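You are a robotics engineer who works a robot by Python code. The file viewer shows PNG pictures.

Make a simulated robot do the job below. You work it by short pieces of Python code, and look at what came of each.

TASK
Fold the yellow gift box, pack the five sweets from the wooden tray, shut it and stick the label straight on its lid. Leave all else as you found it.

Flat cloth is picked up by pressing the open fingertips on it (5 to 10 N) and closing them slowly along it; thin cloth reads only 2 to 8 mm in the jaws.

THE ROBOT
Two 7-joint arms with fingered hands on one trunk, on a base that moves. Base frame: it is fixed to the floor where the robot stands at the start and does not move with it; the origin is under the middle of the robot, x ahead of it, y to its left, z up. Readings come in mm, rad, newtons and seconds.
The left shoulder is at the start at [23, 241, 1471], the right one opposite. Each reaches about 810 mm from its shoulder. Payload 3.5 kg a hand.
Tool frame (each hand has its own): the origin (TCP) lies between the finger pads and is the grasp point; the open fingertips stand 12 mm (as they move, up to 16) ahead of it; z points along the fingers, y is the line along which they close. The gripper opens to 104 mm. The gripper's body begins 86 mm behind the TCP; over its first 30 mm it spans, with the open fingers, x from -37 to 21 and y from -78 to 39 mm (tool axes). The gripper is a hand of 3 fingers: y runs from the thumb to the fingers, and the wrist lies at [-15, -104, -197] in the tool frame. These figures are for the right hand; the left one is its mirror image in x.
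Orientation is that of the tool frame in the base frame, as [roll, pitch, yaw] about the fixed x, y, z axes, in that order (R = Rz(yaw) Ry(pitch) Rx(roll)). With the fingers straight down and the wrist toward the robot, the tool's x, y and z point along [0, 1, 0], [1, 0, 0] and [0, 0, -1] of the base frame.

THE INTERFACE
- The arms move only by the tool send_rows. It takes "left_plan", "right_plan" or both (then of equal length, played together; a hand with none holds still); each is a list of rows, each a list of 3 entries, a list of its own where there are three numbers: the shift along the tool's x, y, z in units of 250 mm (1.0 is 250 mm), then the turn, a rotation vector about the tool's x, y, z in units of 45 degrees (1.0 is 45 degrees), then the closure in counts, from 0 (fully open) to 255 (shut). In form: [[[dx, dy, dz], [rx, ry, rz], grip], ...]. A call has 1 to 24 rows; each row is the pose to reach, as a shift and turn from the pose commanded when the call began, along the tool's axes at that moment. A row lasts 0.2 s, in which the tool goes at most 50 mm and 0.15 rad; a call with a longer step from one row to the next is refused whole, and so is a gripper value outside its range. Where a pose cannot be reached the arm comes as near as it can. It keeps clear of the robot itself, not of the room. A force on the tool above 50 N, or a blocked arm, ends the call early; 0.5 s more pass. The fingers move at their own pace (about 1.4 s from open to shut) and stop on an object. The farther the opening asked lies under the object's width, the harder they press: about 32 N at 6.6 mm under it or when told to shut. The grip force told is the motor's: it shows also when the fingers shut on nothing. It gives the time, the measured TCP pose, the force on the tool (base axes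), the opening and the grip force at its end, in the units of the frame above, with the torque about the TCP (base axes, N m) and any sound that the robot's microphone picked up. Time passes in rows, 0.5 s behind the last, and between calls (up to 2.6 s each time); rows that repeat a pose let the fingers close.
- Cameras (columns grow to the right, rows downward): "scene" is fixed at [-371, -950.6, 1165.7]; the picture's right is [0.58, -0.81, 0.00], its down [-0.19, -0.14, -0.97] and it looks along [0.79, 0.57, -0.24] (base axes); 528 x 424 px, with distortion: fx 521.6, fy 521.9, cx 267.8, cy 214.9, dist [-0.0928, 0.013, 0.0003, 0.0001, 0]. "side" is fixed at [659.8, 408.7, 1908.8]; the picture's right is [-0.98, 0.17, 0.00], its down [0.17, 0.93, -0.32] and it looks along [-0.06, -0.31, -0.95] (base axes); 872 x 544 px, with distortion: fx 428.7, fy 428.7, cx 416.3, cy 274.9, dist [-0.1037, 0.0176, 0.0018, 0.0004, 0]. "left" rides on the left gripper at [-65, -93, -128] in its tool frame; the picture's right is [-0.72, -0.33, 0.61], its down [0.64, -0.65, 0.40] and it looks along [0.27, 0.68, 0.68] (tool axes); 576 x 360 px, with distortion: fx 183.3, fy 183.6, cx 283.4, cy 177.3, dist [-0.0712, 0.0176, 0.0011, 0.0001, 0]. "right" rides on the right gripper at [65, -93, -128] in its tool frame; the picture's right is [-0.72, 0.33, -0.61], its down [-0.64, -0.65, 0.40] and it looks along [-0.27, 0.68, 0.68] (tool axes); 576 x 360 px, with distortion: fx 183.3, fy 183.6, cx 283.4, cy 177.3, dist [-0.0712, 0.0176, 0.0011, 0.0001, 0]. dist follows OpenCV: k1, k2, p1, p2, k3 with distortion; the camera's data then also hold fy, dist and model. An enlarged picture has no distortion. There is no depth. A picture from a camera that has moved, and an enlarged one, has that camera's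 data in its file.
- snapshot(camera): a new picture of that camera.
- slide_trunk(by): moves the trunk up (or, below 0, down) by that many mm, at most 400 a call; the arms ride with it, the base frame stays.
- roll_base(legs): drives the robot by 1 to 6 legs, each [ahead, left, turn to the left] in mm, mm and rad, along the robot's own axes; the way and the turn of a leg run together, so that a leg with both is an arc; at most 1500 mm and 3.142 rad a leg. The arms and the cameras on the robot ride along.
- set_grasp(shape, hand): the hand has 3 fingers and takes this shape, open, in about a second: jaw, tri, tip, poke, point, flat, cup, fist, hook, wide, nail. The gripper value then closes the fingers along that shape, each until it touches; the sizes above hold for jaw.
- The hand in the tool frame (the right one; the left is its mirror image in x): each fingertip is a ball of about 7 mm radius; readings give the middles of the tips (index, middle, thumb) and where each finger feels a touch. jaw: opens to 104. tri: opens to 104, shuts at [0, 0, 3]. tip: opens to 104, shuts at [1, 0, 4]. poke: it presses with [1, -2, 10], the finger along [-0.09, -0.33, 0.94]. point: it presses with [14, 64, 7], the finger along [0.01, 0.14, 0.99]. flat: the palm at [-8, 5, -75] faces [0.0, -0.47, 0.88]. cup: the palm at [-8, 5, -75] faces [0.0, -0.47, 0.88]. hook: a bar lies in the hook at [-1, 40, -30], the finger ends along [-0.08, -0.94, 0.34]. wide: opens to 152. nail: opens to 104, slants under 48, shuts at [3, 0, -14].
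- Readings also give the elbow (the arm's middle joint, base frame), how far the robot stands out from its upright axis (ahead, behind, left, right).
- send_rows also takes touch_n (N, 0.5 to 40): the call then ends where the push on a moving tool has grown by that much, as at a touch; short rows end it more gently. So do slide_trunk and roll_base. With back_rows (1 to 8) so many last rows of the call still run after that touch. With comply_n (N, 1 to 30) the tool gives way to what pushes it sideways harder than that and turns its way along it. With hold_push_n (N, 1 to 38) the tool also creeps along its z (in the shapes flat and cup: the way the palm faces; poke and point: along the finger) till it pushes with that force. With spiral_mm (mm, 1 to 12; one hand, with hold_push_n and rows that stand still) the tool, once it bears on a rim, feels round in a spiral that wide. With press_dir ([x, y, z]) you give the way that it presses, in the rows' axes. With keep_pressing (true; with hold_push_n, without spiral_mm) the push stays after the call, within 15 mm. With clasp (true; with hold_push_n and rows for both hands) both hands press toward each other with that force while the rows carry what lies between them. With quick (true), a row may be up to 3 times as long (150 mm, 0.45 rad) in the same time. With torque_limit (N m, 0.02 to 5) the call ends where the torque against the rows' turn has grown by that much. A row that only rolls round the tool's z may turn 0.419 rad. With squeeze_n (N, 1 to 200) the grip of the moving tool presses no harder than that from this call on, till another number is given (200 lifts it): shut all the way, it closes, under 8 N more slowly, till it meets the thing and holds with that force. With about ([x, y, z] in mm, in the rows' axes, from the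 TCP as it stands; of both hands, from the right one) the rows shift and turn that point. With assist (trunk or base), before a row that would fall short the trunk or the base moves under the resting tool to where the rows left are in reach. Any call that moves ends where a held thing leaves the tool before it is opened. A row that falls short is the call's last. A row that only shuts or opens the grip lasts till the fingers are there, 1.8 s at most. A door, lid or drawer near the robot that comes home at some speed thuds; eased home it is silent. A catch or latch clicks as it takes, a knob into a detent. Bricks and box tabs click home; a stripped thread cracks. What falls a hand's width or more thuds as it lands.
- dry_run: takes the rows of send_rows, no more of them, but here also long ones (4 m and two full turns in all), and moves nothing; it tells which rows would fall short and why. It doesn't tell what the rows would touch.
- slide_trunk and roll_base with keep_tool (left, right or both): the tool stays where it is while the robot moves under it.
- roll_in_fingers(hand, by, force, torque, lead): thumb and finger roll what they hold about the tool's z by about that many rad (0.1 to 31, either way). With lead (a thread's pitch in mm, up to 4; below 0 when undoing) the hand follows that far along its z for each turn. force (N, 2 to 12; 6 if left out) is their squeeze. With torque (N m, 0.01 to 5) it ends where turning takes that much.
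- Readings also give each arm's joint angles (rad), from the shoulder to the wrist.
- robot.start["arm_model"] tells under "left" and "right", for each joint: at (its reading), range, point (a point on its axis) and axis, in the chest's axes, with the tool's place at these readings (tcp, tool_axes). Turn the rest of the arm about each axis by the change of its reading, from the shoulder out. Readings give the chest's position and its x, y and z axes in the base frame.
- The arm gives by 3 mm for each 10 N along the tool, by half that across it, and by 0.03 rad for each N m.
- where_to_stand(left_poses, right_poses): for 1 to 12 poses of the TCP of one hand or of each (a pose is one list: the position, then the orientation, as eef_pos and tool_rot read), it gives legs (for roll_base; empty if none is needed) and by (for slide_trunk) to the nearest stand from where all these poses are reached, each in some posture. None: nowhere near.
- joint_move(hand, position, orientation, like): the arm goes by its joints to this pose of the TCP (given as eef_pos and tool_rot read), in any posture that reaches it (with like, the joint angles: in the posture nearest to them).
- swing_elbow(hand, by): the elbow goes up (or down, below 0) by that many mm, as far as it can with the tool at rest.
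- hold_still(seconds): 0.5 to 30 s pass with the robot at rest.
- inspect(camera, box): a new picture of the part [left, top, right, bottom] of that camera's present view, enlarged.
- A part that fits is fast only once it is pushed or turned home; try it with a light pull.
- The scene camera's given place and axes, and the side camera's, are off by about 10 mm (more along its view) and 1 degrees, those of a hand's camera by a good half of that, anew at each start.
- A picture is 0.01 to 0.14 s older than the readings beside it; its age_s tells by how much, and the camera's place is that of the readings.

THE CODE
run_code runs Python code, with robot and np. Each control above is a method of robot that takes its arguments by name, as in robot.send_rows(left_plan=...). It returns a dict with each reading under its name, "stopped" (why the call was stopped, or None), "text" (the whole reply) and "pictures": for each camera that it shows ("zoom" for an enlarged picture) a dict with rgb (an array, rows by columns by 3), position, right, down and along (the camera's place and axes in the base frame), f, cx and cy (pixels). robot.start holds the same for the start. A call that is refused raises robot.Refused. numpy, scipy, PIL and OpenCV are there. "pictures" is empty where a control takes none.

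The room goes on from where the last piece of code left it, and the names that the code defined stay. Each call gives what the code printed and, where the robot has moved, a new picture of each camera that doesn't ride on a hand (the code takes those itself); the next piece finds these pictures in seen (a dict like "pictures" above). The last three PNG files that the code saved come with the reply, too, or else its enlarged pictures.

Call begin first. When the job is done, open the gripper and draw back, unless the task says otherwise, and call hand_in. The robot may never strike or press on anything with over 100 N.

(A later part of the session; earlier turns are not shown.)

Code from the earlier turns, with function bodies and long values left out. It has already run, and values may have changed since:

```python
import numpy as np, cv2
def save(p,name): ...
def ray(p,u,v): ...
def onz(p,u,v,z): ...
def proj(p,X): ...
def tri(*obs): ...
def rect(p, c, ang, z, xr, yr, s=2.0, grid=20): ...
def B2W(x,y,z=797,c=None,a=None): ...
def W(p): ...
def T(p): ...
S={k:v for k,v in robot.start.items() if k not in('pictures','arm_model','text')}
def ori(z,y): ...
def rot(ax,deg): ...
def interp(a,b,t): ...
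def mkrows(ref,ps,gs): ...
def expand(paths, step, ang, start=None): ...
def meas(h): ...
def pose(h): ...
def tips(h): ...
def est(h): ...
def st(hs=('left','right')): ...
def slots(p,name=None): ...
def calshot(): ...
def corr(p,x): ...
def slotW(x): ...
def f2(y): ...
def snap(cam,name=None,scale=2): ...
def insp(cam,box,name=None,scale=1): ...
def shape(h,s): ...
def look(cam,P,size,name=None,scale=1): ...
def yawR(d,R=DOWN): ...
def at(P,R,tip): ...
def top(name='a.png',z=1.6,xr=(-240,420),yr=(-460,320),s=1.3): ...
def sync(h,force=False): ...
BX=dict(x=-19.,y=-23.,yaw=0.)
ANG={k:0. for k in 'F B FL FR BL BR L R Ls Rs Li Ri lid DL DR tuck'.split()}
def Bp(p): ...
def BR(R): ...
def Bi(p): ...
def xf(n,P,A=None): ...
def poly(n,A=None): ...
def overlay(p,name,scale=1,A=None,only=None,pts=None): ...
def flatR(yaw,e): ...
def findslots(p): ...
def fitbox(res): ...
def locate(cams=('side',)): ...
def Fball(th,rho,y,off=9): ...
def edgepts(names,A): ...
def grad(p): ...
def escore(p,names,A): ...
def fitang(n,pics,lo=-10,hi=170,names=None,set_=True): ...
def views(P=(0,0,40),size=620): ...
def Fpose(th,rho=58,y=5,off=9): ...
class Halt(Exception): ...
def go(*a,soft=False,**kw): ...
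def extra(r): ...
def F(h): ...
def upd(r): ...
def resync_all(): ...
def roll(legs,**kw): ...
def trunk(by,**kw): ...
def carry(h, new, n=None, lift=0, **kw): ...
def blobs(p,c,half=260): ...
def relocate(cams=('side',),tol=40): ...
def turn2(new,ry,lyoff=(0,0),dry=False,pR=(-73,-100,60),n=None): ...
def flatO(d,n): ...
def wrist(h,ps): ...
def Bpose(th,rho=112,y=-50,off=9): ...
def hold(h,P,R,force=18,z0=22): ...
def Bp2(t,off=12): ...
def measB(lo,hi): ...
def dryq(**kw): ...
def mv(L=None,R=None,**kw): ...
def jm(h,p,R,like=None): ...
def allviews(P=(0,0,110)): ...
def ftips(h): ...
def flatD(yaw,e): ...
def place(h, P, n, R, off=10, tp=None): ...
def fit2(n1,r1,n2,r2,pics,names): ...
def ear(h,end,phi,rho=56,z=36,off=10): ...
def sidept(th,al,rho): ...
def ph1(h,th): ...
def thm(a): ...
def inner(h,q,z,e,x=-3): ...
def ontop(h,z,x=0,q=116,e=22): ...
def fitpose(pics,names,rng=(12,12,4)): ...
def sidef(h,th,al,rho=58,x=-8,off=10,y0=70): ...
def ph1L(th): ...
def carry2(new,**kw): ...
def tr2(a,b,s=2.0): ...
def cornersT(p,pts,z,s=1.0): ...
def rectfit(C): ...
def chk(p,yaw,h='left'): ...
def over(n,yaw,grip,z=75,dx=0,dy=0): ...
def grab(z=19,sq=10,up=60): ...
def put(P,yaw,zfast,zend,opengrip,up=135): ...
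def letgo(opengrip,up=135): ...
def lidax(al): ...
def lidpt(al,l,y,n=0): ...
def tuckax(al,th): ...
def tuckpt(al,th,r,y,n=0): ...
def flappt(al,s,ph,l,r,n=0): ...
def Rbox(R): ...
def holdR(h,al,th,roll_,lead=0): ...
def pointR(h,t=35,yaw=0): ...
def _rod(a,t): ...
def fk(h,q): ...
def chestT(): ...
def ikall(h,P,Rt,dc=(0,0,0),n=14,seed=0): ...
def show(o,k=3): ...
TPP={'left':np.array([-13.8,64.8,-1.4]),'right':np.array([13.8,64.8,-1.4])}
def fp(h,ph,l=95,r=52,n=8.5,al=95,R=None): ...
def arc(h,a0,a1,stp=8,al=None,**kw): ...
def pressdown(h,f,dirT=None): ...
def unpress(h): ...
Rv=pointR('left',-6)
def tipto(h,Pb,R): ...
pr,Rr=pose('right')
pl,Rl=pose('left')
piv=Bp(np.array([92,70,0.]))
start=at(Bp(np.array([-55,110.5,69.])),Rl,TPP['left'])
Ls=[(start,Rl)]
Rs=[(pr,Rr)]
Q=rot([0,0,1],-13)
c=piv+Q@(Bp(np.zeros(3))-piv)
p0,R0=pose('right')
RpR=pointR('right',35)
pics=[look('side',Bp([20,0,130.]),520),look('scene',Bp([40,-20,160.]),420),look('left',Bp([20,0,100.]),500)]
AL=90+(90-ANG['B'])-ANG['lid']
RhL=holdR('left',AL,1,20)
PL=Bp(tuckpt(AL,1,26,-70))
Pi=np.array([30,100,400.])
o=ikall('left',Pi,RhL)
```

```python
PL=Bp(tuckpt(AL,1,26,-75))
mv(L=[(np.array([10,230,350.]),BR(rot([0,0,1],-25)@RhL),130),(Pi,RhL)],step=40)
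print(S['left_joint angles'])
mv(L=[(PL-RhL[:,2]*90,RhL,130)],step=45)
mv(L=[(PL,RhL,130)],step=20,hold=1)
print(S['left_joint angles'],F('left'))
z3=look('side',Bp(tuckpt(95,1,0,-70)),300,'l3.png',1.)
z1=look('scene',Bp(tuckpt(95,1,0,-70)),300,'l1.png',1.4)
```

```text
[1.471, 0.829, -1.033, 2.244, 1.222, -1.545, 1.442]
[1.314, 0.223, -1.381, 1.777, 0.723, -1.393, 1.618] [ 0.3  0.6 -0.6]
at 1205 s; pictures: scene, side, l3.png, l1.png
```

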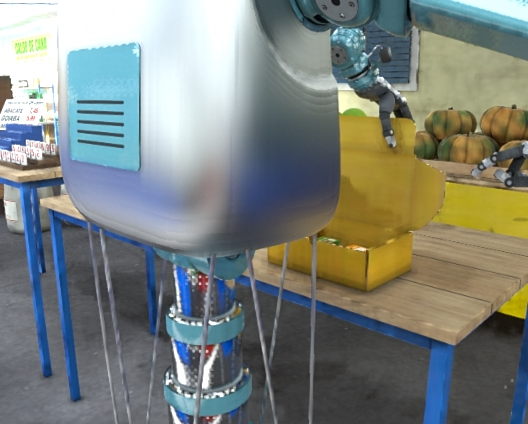

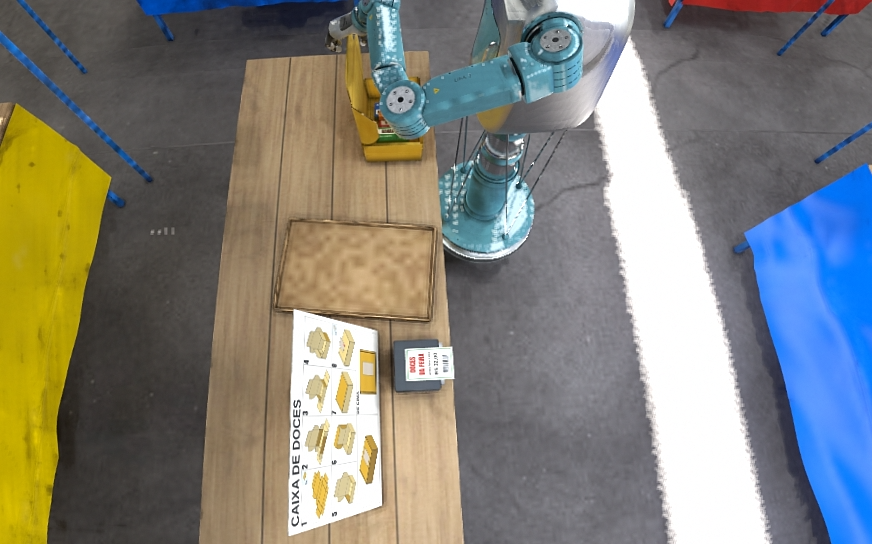

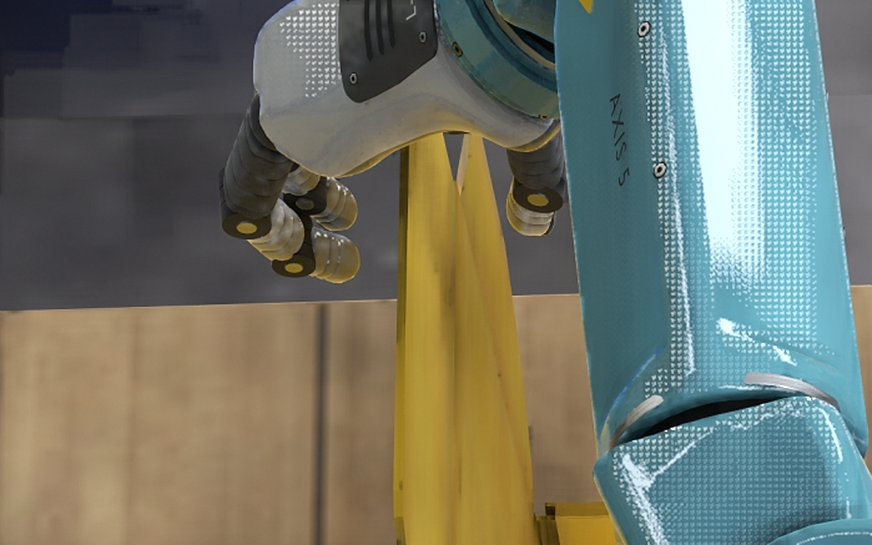

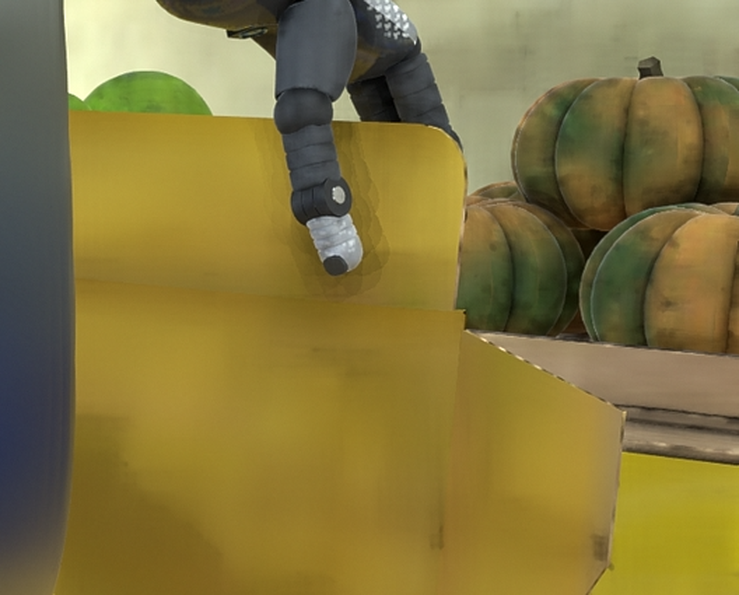

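```python
go(L=[(None,None,255)],squeeze_n=30,hold=2,quiet=True)
print(S['left_grasp_force'],F('left'),np.round(Bi(tips('left').mean(0)),1))
AL=96
go(L=[(Bp(tuckpt(AL,1,26,-75)),holdR('left',AL,1,20))],quiet=True,soft=True)
pressdown('left',10)
mv(R=[fp('right',0,r=92,n=-15,al=AL),fp('right',0,r=88,n=18,al=AL),fp('right',0,r=55,n=16,al=AL)],step=20)
print(S['right_joint angles'])
for a0,a1 in [(0,24),(24,50)]:
    go(R=arc('right',a0,a1,r=55),hold=2,quiet=True,soft=True)
    print(a1,np.round(F('right'),1),np.round(F('left'),1),S['stopped'],np.round(Bi(meas('left')[0]),1))
pics=[look('scene',Bp([40,-60,140.]),360),look('left',Bp([40,-70,120.]),380)]
fitang('DR',pics,0,70,['DR'])
overlay(pics[0],'o1.png',1.5); overlay(pics[1],'o2.png',1.4)
```

```text
30.4 [ 0.1 -0.   0.2] [101.7 -76.8 260.9]
  >> left_still pressing with: 10
press [ 1.1 -1.   8.8] [104.  -75.6 261.1] None
  >> left_still pressing with: 10
[0.915, 0.651, -1.025, 0.777, 2.417, -1.414, -1.887]
  >> left_still pressing with: 10
24 [ 2.8  0.  -0.2] [-0.7 -1.2  9.9] None [103.7 -75.5 261. ]
  >> left_still pressing with: 10
50 [ 2.4 -1.1 -0.4] [-0.2 -1.6 10.1] None [103.8 -75.6 261. ]
DR = 50.0 score 5.75 next (np.float64(62.0), np.float64(4.99)) per pic [62. 49.]
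at 1216 s; pictures: scene, side, o1.png, o2.png
```

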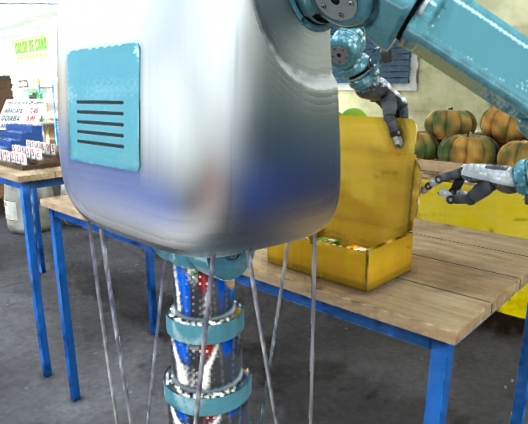

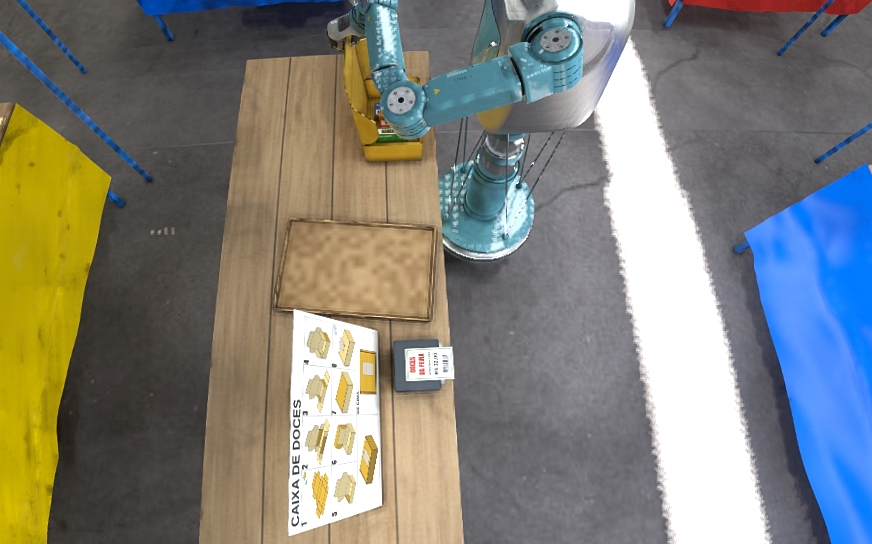

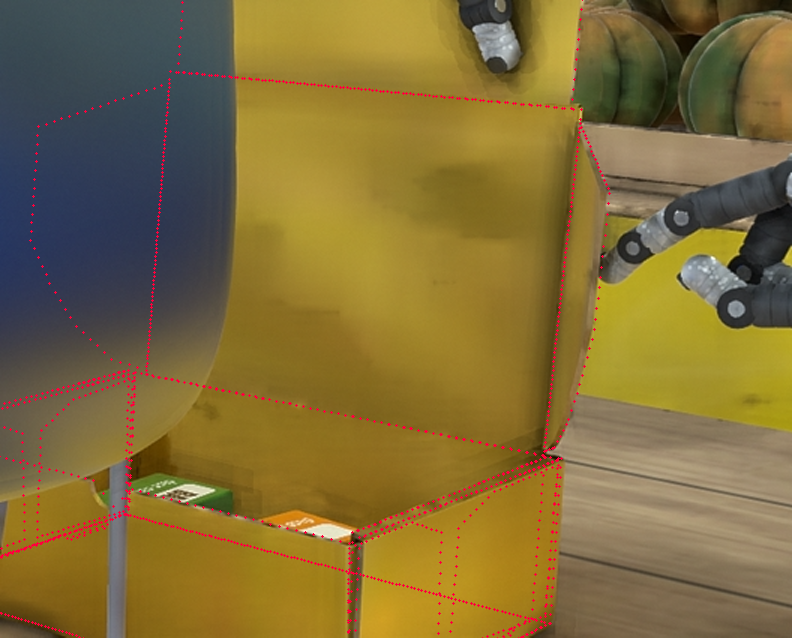

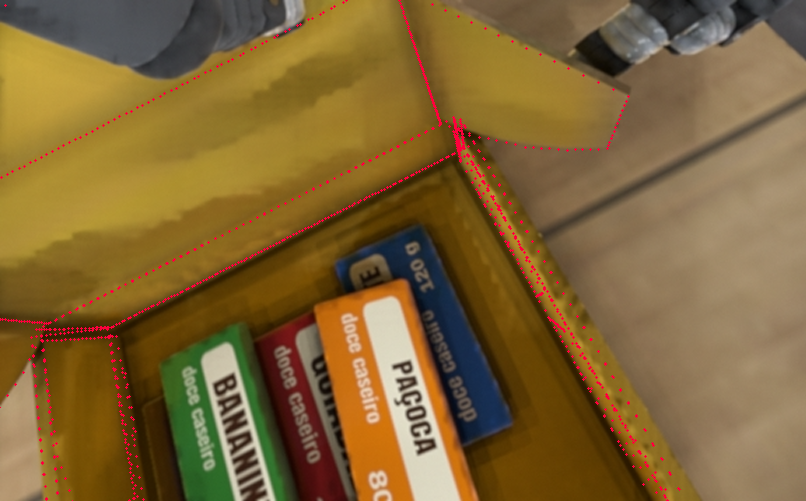

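```python
go(R=arc('right',50,93,r=55),hold=4,quiet=True,soft=True)
print(np.round(F('right'),1),np.round(F('left'),1),S['stopped'])
pics=[look('scene',Bp([40,-60,140.]),360),look('left',Bp([40,-70,120.]),380)]
fitang('DR',pics,70,115,['DR'])
go(R=arc('right',93,55,r=55)+[fp('right',45,r=55,n=30,al=AL),fp('right',45,r=70,n=70,al=AL)],hold=4,quiet=True,soft=True)
pm,Rm=meas('left'); p0,R0=pose('left')
go(L=[(np.array([p0[0],p0[1],pm[2]+3]),R0)],hold=2,quiet=True,soft=True); print(F('left'))
go(L=[(None,None,130)],hold=2,quiet=True,soft=True)
p0,R0=pose('left')
mv(L=[(p0-R0[:,2]*85,R0)],step=25)
mv(R=[(Bp([0,-330,200.]),RpR)],step=40)
pics=[look('scene',Bp([40,-30,160.]),420),look('left',Bp([40,-30,120.]),450),look('right',Bp([40,-30,120.]),450)]
fitpose(pics,['L','R','F','base'],(6,6,2))
fit2('lid',(-12,6),'tuck',(-20,20),pics,['lid','tuck'])
fitang('DR',pics,30,90,['DR']); fitang('DL',pics,30,90,['DL'])
overlay(pics[0],'o1.png',1.5); overlay(pics[1],'o2.png',1.4); overlay(pics[2],'o3.png',1.4)
```

```text
>> left_still pressing with: 10
[ 0.3 -2.  -0.4] [ 0.4 -1.   9.6] None
DR = 93.0 score 8.22 next (np.float64(99.0), np.float64(3.55)) per pic [93. 94.]
  >> left_still pressing with: 10
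[ 0.4 -1.4  2.9]
box {'x': -27.5, 'y': -16.9, 'yaw': -0.5} 6.46
lid tuck [(3.88, -4.0, 1.0), (3.85, -2.0, 5.5), (3.84, -2.0, 2.5)]
DR = 62.0 score 7.1 next (np.float64(70.0), np.float64(3.45)) per pic [62. 61. 80.]
DL = 58.0 score 5.05 next (np.float64(64.0), np.float64(4.59)) per pic [43. 56. 64.]
at 1226 s; pictures: scene, side, o1.png, o2.png, o3.png
```

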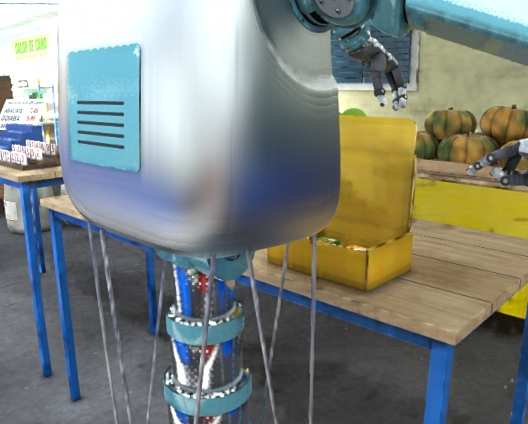

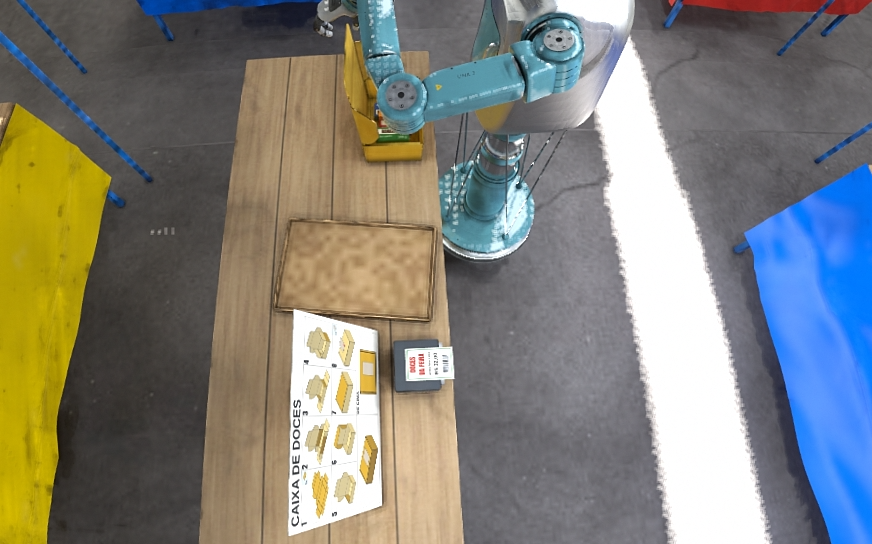

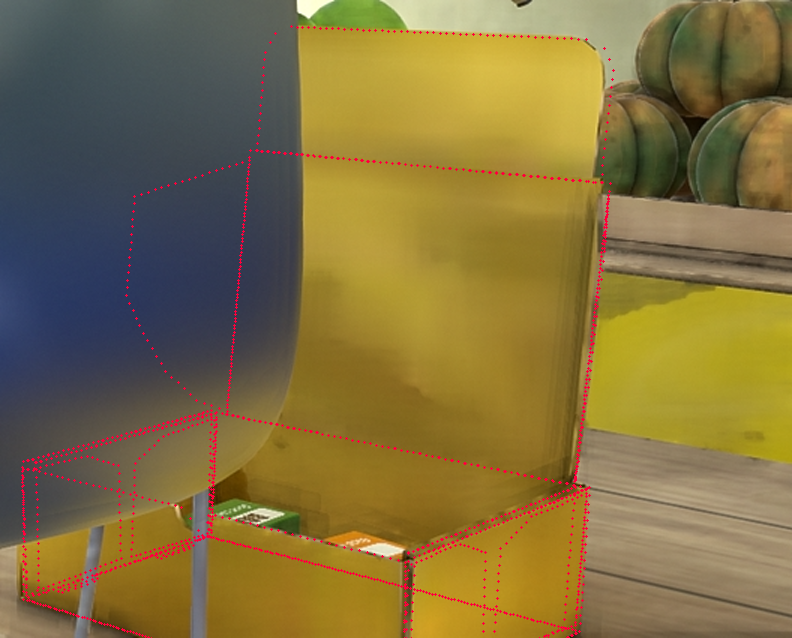

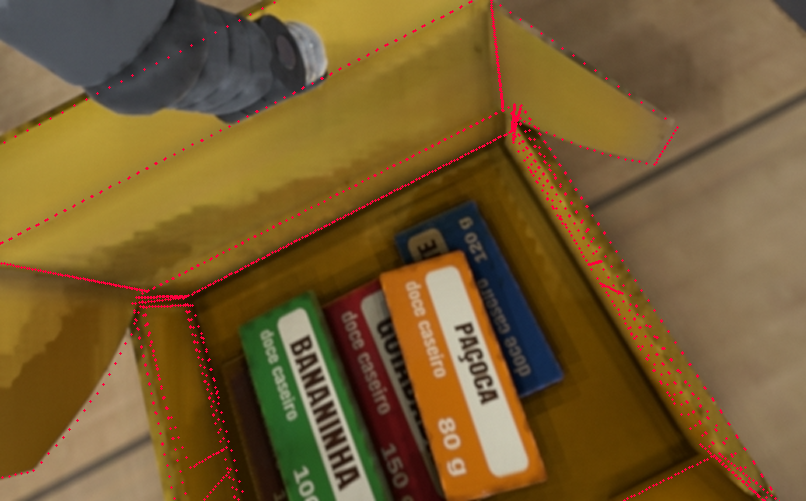

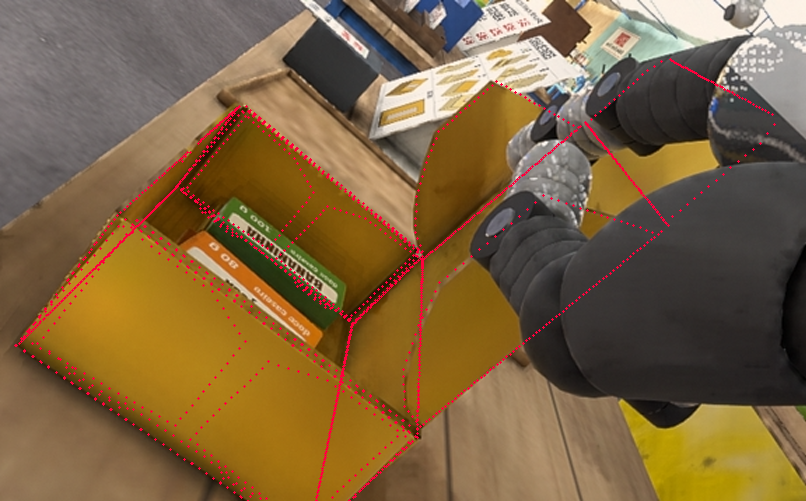

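```python
BX.update(x=-26.5,y=-15.5,yaw=-0.6); ANG.update(lid=-3,tuck=2)
mv(L=[(Bp([95,40,360.]),holdR('left',95,1,15))],step=40)
roll([[-75,0,0]])
print(T(S['chest position']))
YT,RT,ROL=45,50,15
def tog(al,th,lead=0,h='left',y=None,r=None):
    R=holdR(h,al,th,ROL,lead); P=Bp(tuckpt(al,th,RT if r is None else r,YT if y is None else y))
    return (P-R[:,2]*3.5,R)
TH=np.array([2,8,14,20,27,34,42,50,58,66,74,82,88,93.])
ALs=95+20*(TH-2)/91; LD=np.interp(TH,[2,14,40,93],[0,10,5,-8])
path=[tog(a,t,l) for a,t,l in zip(ALs,TH,LD)]
for (p,R),t in zip(path,TH): print(t,np.round(Bi(p),1),np.round(R[:,2],2),np.round(Bi(p+R@np.array([15,-104,-197.]))))
P0_,R0_=path[0]
print(dryq(L=[(P0_-R0_[:,2]*70,R0_)]+path,step=60))
show(ikall('left',*path[-1]))
```

```text
chest [-452.   -14.1  499.5] [127.6, -394.4, -0.126] None
[-452.   -14.1  499.5]
2.0 [102.1  45.9 289.7] [-0.1 -0.3 -1. ] [  8. 111. 481.]
8.0 [101.   45.9 289.4] [ 0.1 -0.3 -1. ] [-24. 111. 462.]
14.0 [100.   45.9 288.5] [ 0.3 -0.3 -0.9] [-52. 111. 438.]
20.0 [ 99.4  45.9 287.3] [ 0.3 -0.3 -0.9] [-62. 111. 427.]
27.0 [ 98.7  45.9 285.4] [ 0.4 -0.3 -0.9] [-72. 111. 413.]
34.0 [ 98.1  45.9 282.9] [ 0.5 -0.3 -0.8] [-81. 111. 398.]
42.0 [ 97.7  45.9 279.4] [ 0.5 -0.3 -0.8] [-91. 111. 380.]
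50.0 [ 97.5  45.9 275.1] [ 0.6 -0.3 -0.8] [-98. 111. 361.]
58.0 [ 97.7  45.9 270.3] [ 0.6 -0.3 -0.7] [-103.  111.  342.]
66.0 [ 98.2  45.9 264.8] [ 0.7 -0.3 -0.7] [-108.  111.  321.]
74.0 [ 99.1  45.9 258.8] [ 0.7 -0.3 -0.6] [-110.  111.  300.]
82.0 [100.4  45.9 252.3] [ 0.8 -0.3 -0.6] [-112.  111.  277.]
88.0 [101.7  45.9 247.1] [ 0.8 -0.3 -0.5] [-111.  111.  260.]
93.0 [103.   45.9 242.6] [ 0.8 -0.3 -0.5] [-110.  111.  246.]
None
  margin 0.73 [ 0.9  0.5 -1.5  1.8 -0.9 -1.1  2. ] elbow [-229.  353.  312.]
  margin 0.73 [ 0.5  0.4 -1.   1.8 -1.1 -0.8  1.7] elbow [-293.  329.  249.]
  margin 0.60 [ 0.2  0.2 -0.7  1.8 -1.1 -0.5  1.5] elbow [-354.  269.  208.]
at 1228 s; pictures: scene, side
```

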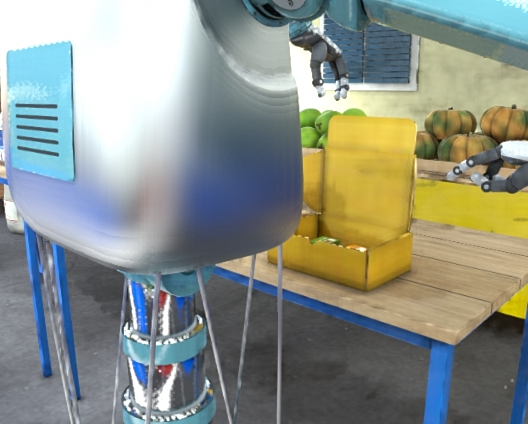

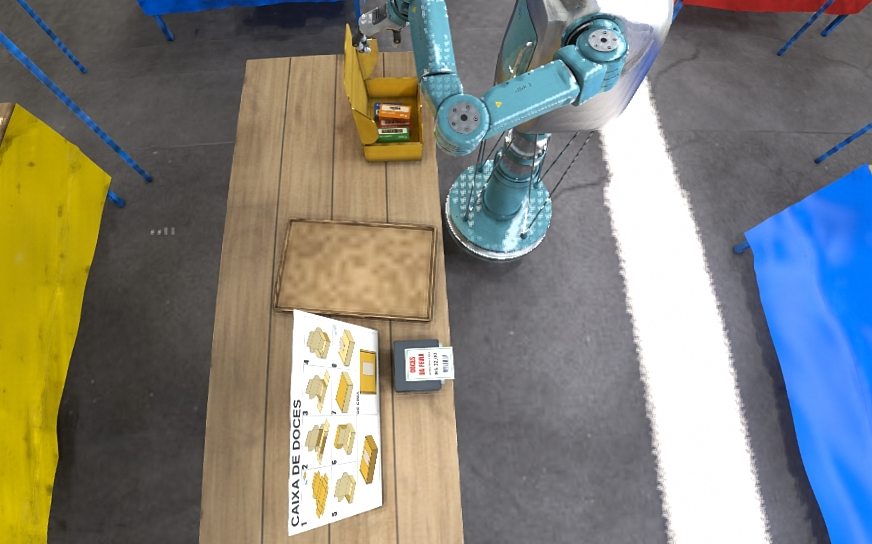

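```python
ALs=95+17*(TH-2)/91
path=[tog(a,t,l) for a,t,l in zip(ALs,TH,LD)]
P0_,R0_=path[0]
mv(L=[(P0_-R0_[:,2]*65,R0_,140)],step=35)
mv(L=[(P0_,R0_,140)],step=18,hold=1)
go(L=[(None,None,255)],squeeze_n=30,hold=2,quiet=True)
print(S['left_grasp_force'],F('left'),np.round(Bi(tips('left').mean(0)),1))
for i0,i1 in [(1,3),(3,5),(5,7)]:
    go(L=path[i0:i1],ang=0.07,step=3,hold=2,quiet=True,soft=True)
    print(TH[i1-1],np.round(F('left'),1),np.round(S['left_ft_torque'],2),S['stopped'],np.round(Bi(tips('left').mean(0)),1))
    if F('left')[2]>16: break
pics=[look('scene',Bp([60,0,200.]),380),look('right',Bp([60,-30,200.]),450)]
fit2('lid',(-20,6),'tuck',(-20,60),pics,['lid','tuck'])
overlay(pics[0],'o1.png',1.6); overlay(pics[1],'o2.png',1.4)
```

```text
30.2 [ 0.1 -0.1 -0. ] [104.1  46.6 286.3]
14.0 [-0.1  0.6  2.4] [0.  0.1 0. ] None [ 98.6  44.5 284.5]
27.0 [-1.5  0.4  6.3] [0.  0.2 0. ] None [ 95.6  45.1 285.7]
42.0 [-0.9  2.4 12.1] [-0.   0.2 -0. ] None [ 93.4  45.3 282.6]
lid tuck [(5.05, -4.0, 22.0), (4.97, -3.0, 19.0), (4.96, -3.0, 17.5)]
at 1237 s; pictures: scene, side, o1.png, o2.png
```

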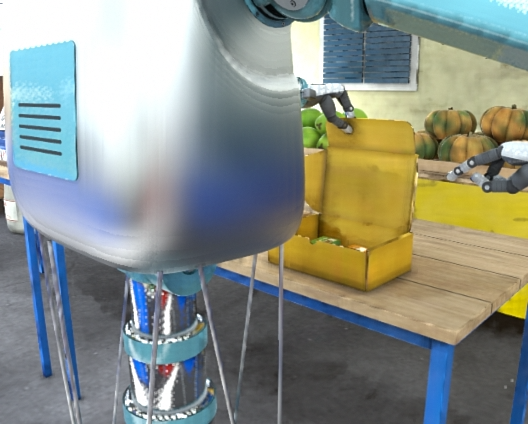

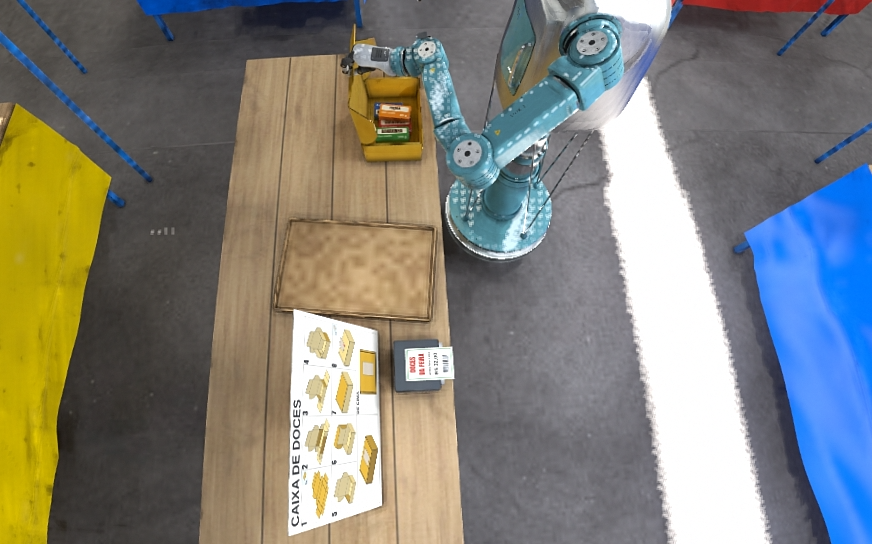

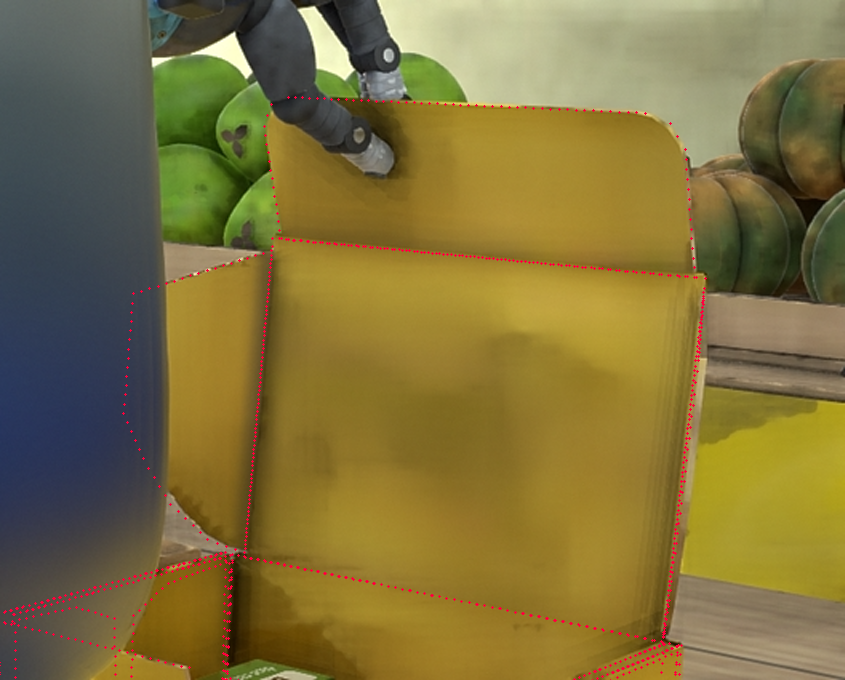

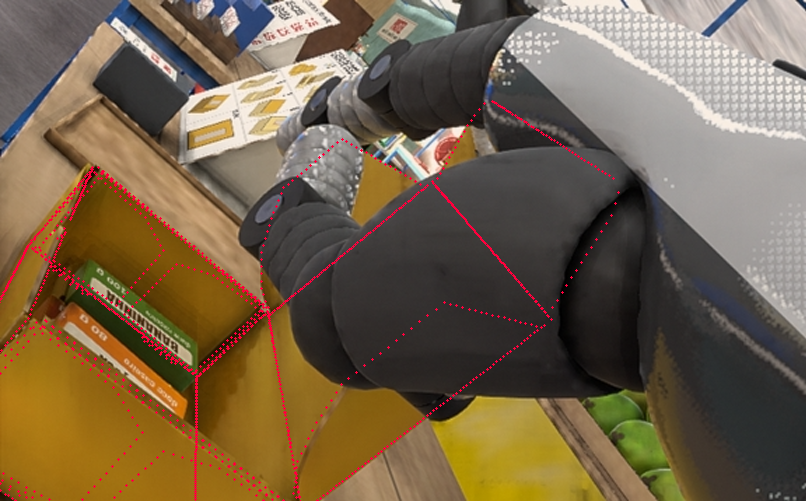

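```python
for i0,i1 in [(7,8),(8,9),(9,10)]:
    go(L=path[i0:i1],ang=0.04,step=2,hold=2,quiet=True,soft=True)
    print(TH[i1-1],np.round(F('left'),1),np.round(S['left_ft_torque'],2),S['stopped'],np.round(Bi(tips('left').mean(0)),1),S['left_grasp_force'])
    if F('left')[2]>18: break
pics=[look('scene',Bp([60,0,200.]),380),look('side',Bp([60,0,200.]),450)]
fit2('lid',(-30,6),'tuck',(0,90),pics,['lid','tuck'])
overlay(pics[0],'o1.png',1.6); overlay(pics[1],'o2.png',1.2)
```

```text
50.0 [-0.7  1.2 13.5] [-0.   0.1 -0. ] None [ 95.2  46.3 280.7] 30.1
58.0 [ 0.2  1.4 13.3] [-0.  -0.1 -0. ] None [ 95.9  44.6 275.7] 29.9
66.0 [-0.1  0.9 10.9] [-0.1 -0.1 -0. ] None [ 96.3  45.5 268.6] 29.8
lid tuck [(6.53, -14.0, 60.0), (5.69, -14.0, 61.5), (5.58, -13.0, 57.0)]
at 1241 s; pictures: scene, side, o1.png, o2.png
```

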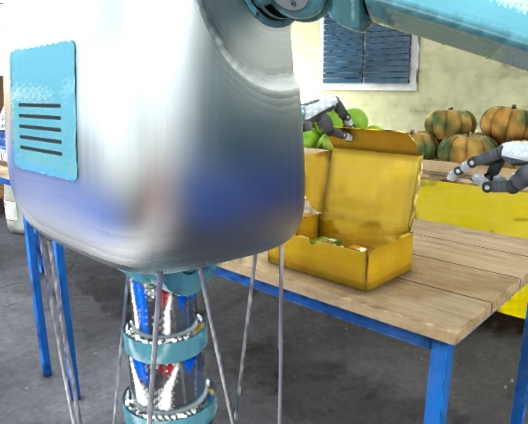

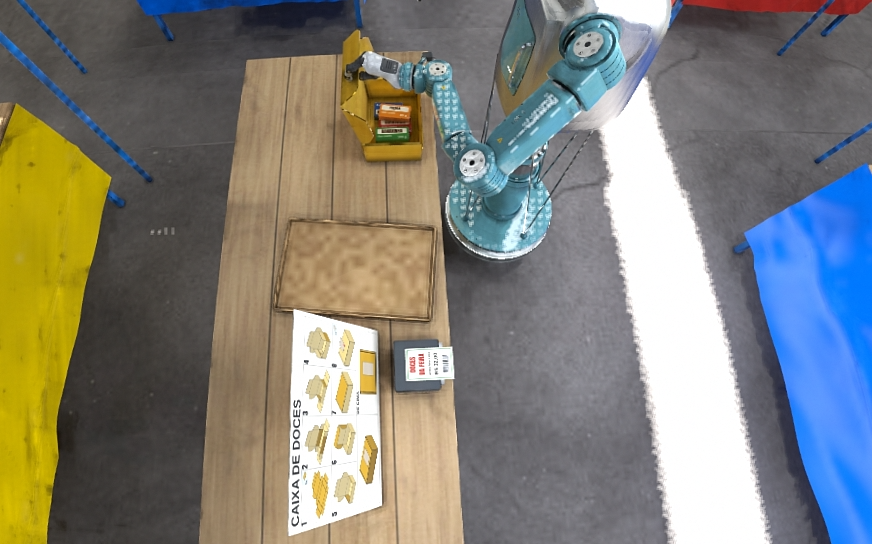

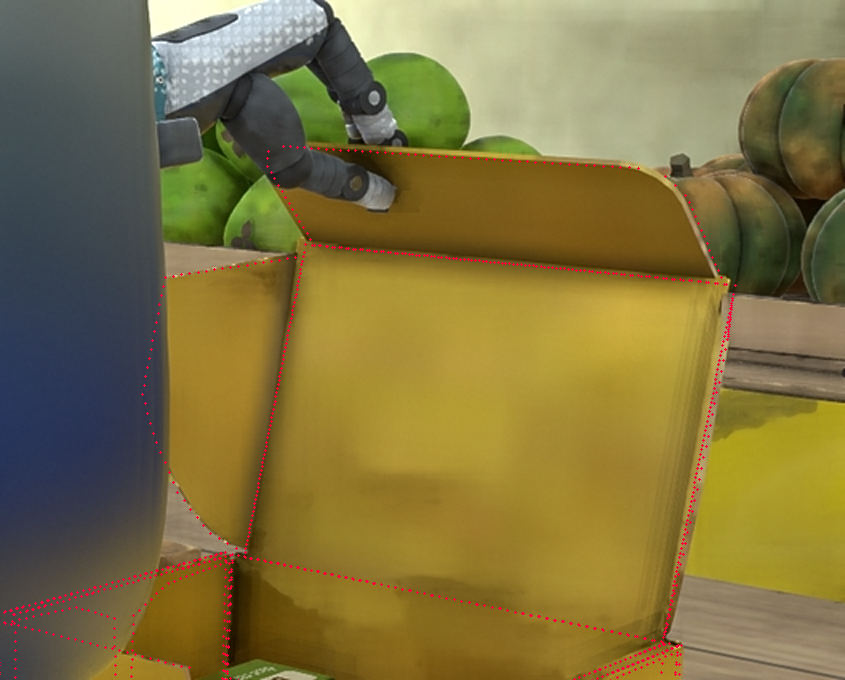

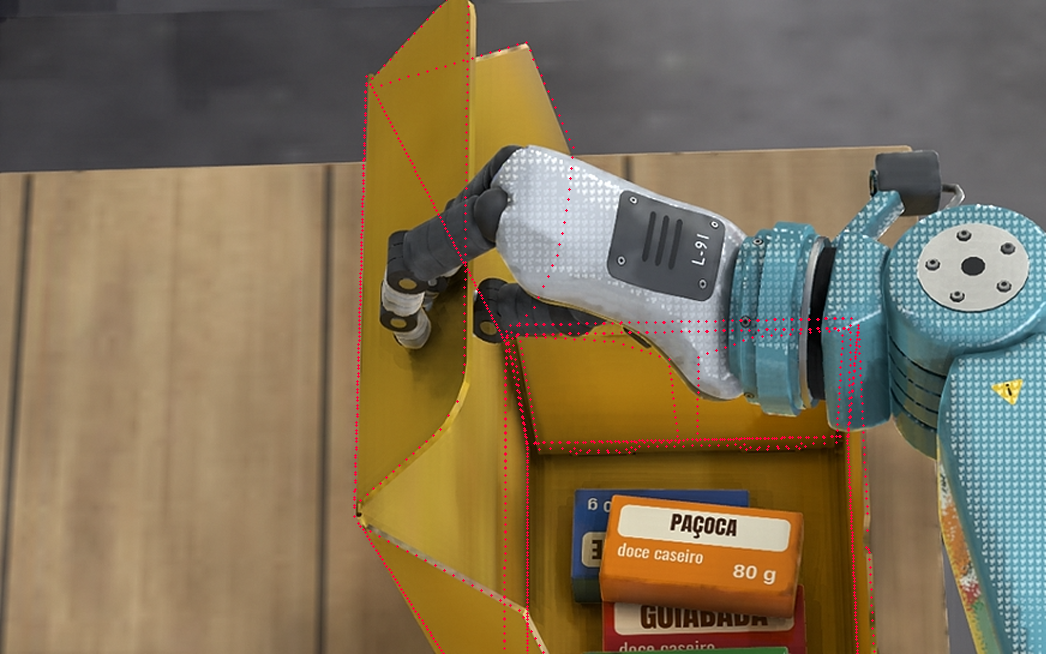

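```python
for i0,i1 in [(10,12),(12,14)]:
    go(L=path[i0:i1],ang=0.04,step=3,hold=2,quiet=True,soft=True)
    print(TH[i1-1],np.round(F('left'),1),np.round(S['left_ft_torque'],2),S['stopped'],np.round(Bi(tips('left').mean(0)),1),S['left_grasp_force'])
    if F('left')[2]>18: break
pics=[look('scene',Bp([60,0,200.]),380),look('side',Bp([60,0,200.]),450)]
fit2('lid',(-30,0),'tuck',(60,110),pics,['lid','tuck'])
overlay(pics[0],'o1.png',1.6); overlay(pics[1],'o2.png',1.2)
```

```text
82.0 [-0.2  0.1  8.9] [-0.1 -0.1 -0. ] None [ 96.1  45.5 254.6] 29.7
93.0 [-0.1 -1.5  8. ] [-0.1 -0.1 -0.1] None [ 99.2  44.5 245.2] 29.6
lid tuck [(5.22, -19.0, 90.0), (4.9, -20.0, 91.5), (4.87, -16.0, 88.5)]
at 1244 s; pictures: scene, side, o1.png, o2.png
```

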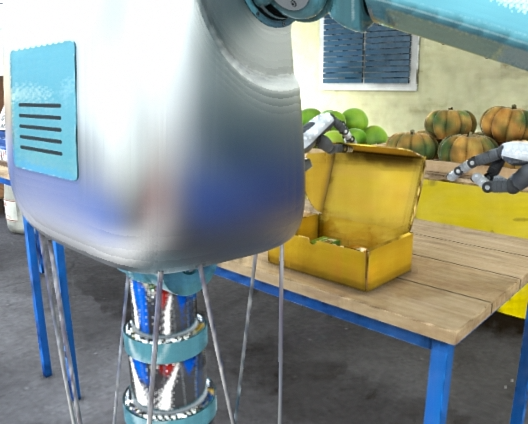

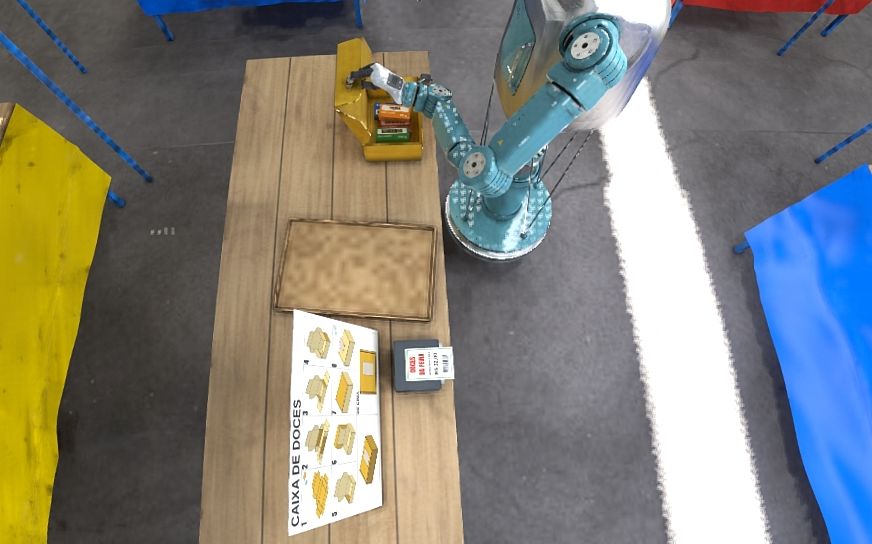

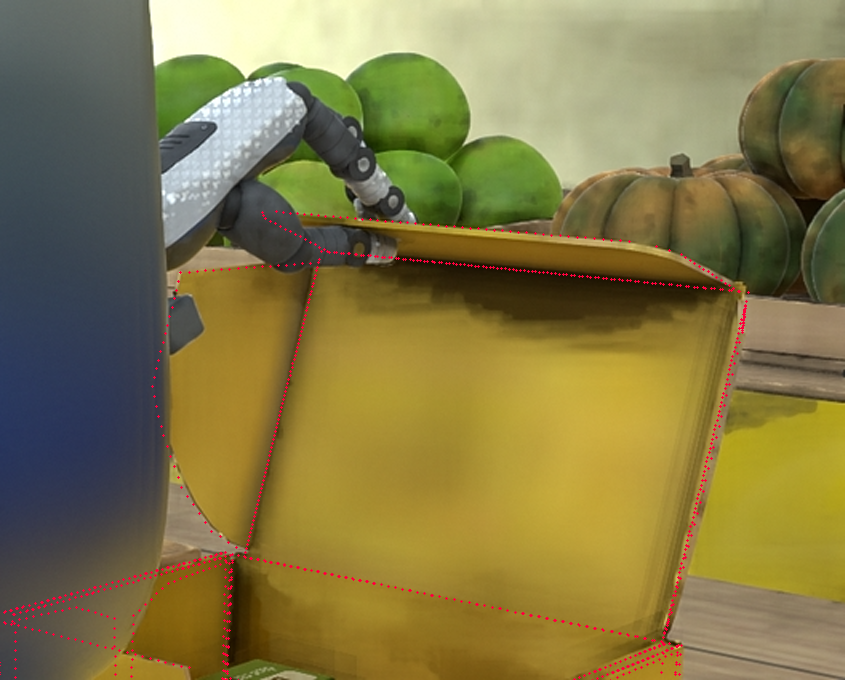

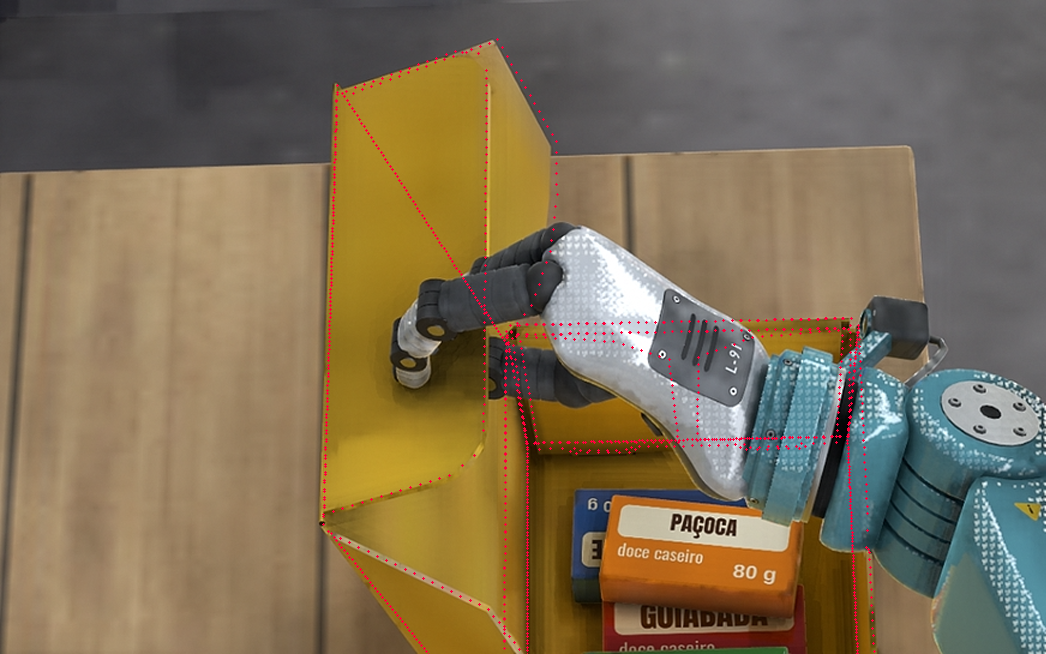

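```python
back=[tog(a,t,0,r=48) for a,t in zip(np.linspace(110,97,6),np.linspace(86,58,6))]
go(L=back,ang=0.05,step=5,hold=2,quiet=True,soft=True)
print(np.round(F('left'),1))
go(L=[(None,None,140)],hold=2,quiet=True,soft=True)
p0,R0=pose('left')
mv(L=[(p0-R0[:,2]*70,R0)],step=20)
mv(L=[(np.array([-70,220,300.]),yawR(-35))],step=40)
pics=[look('scene',Bp([40,0,170.]),420),look('side',Bp([40,0,170.]),480),look('left',Bp([40,0,150.]),480)]
fitpose(pics,['L','R','F','base'],(6,6,2))
fit2('lid',(-20,5),'tuck',(40,80),pics,['lid','tuck'])
fitang('DR',pics,30,90,['DR']); fitang('DL',pics,30,90,['DL'])
overlay(pics[0],'o1.png',1.6); overlay(pics[1],'o2.png',1.2); overlay(pics[2],'o3.png',1.4)
```

```text
[-0.  -1.   1.5]
box {'x': -24.6, 'y': -14.9, 'yaw': -1.1} 5.2
lid tuck [(9.97, -6.0, 62.5), (9.55, -5.0, 61.0), (9.4, -5.0, 58.0)]
DR = 60.0 score 9.26 next (np.float64(66.0), np.float64(5.24)) per pic [65. 59. 54.]
DL = 59.0 score 6.01 next (np.float64(67.0), np.float64(4.49)) per pic [82. 59. 67.]
at 1252 s; pictures: scene, side, o1.png, o2.png, o3.png
```

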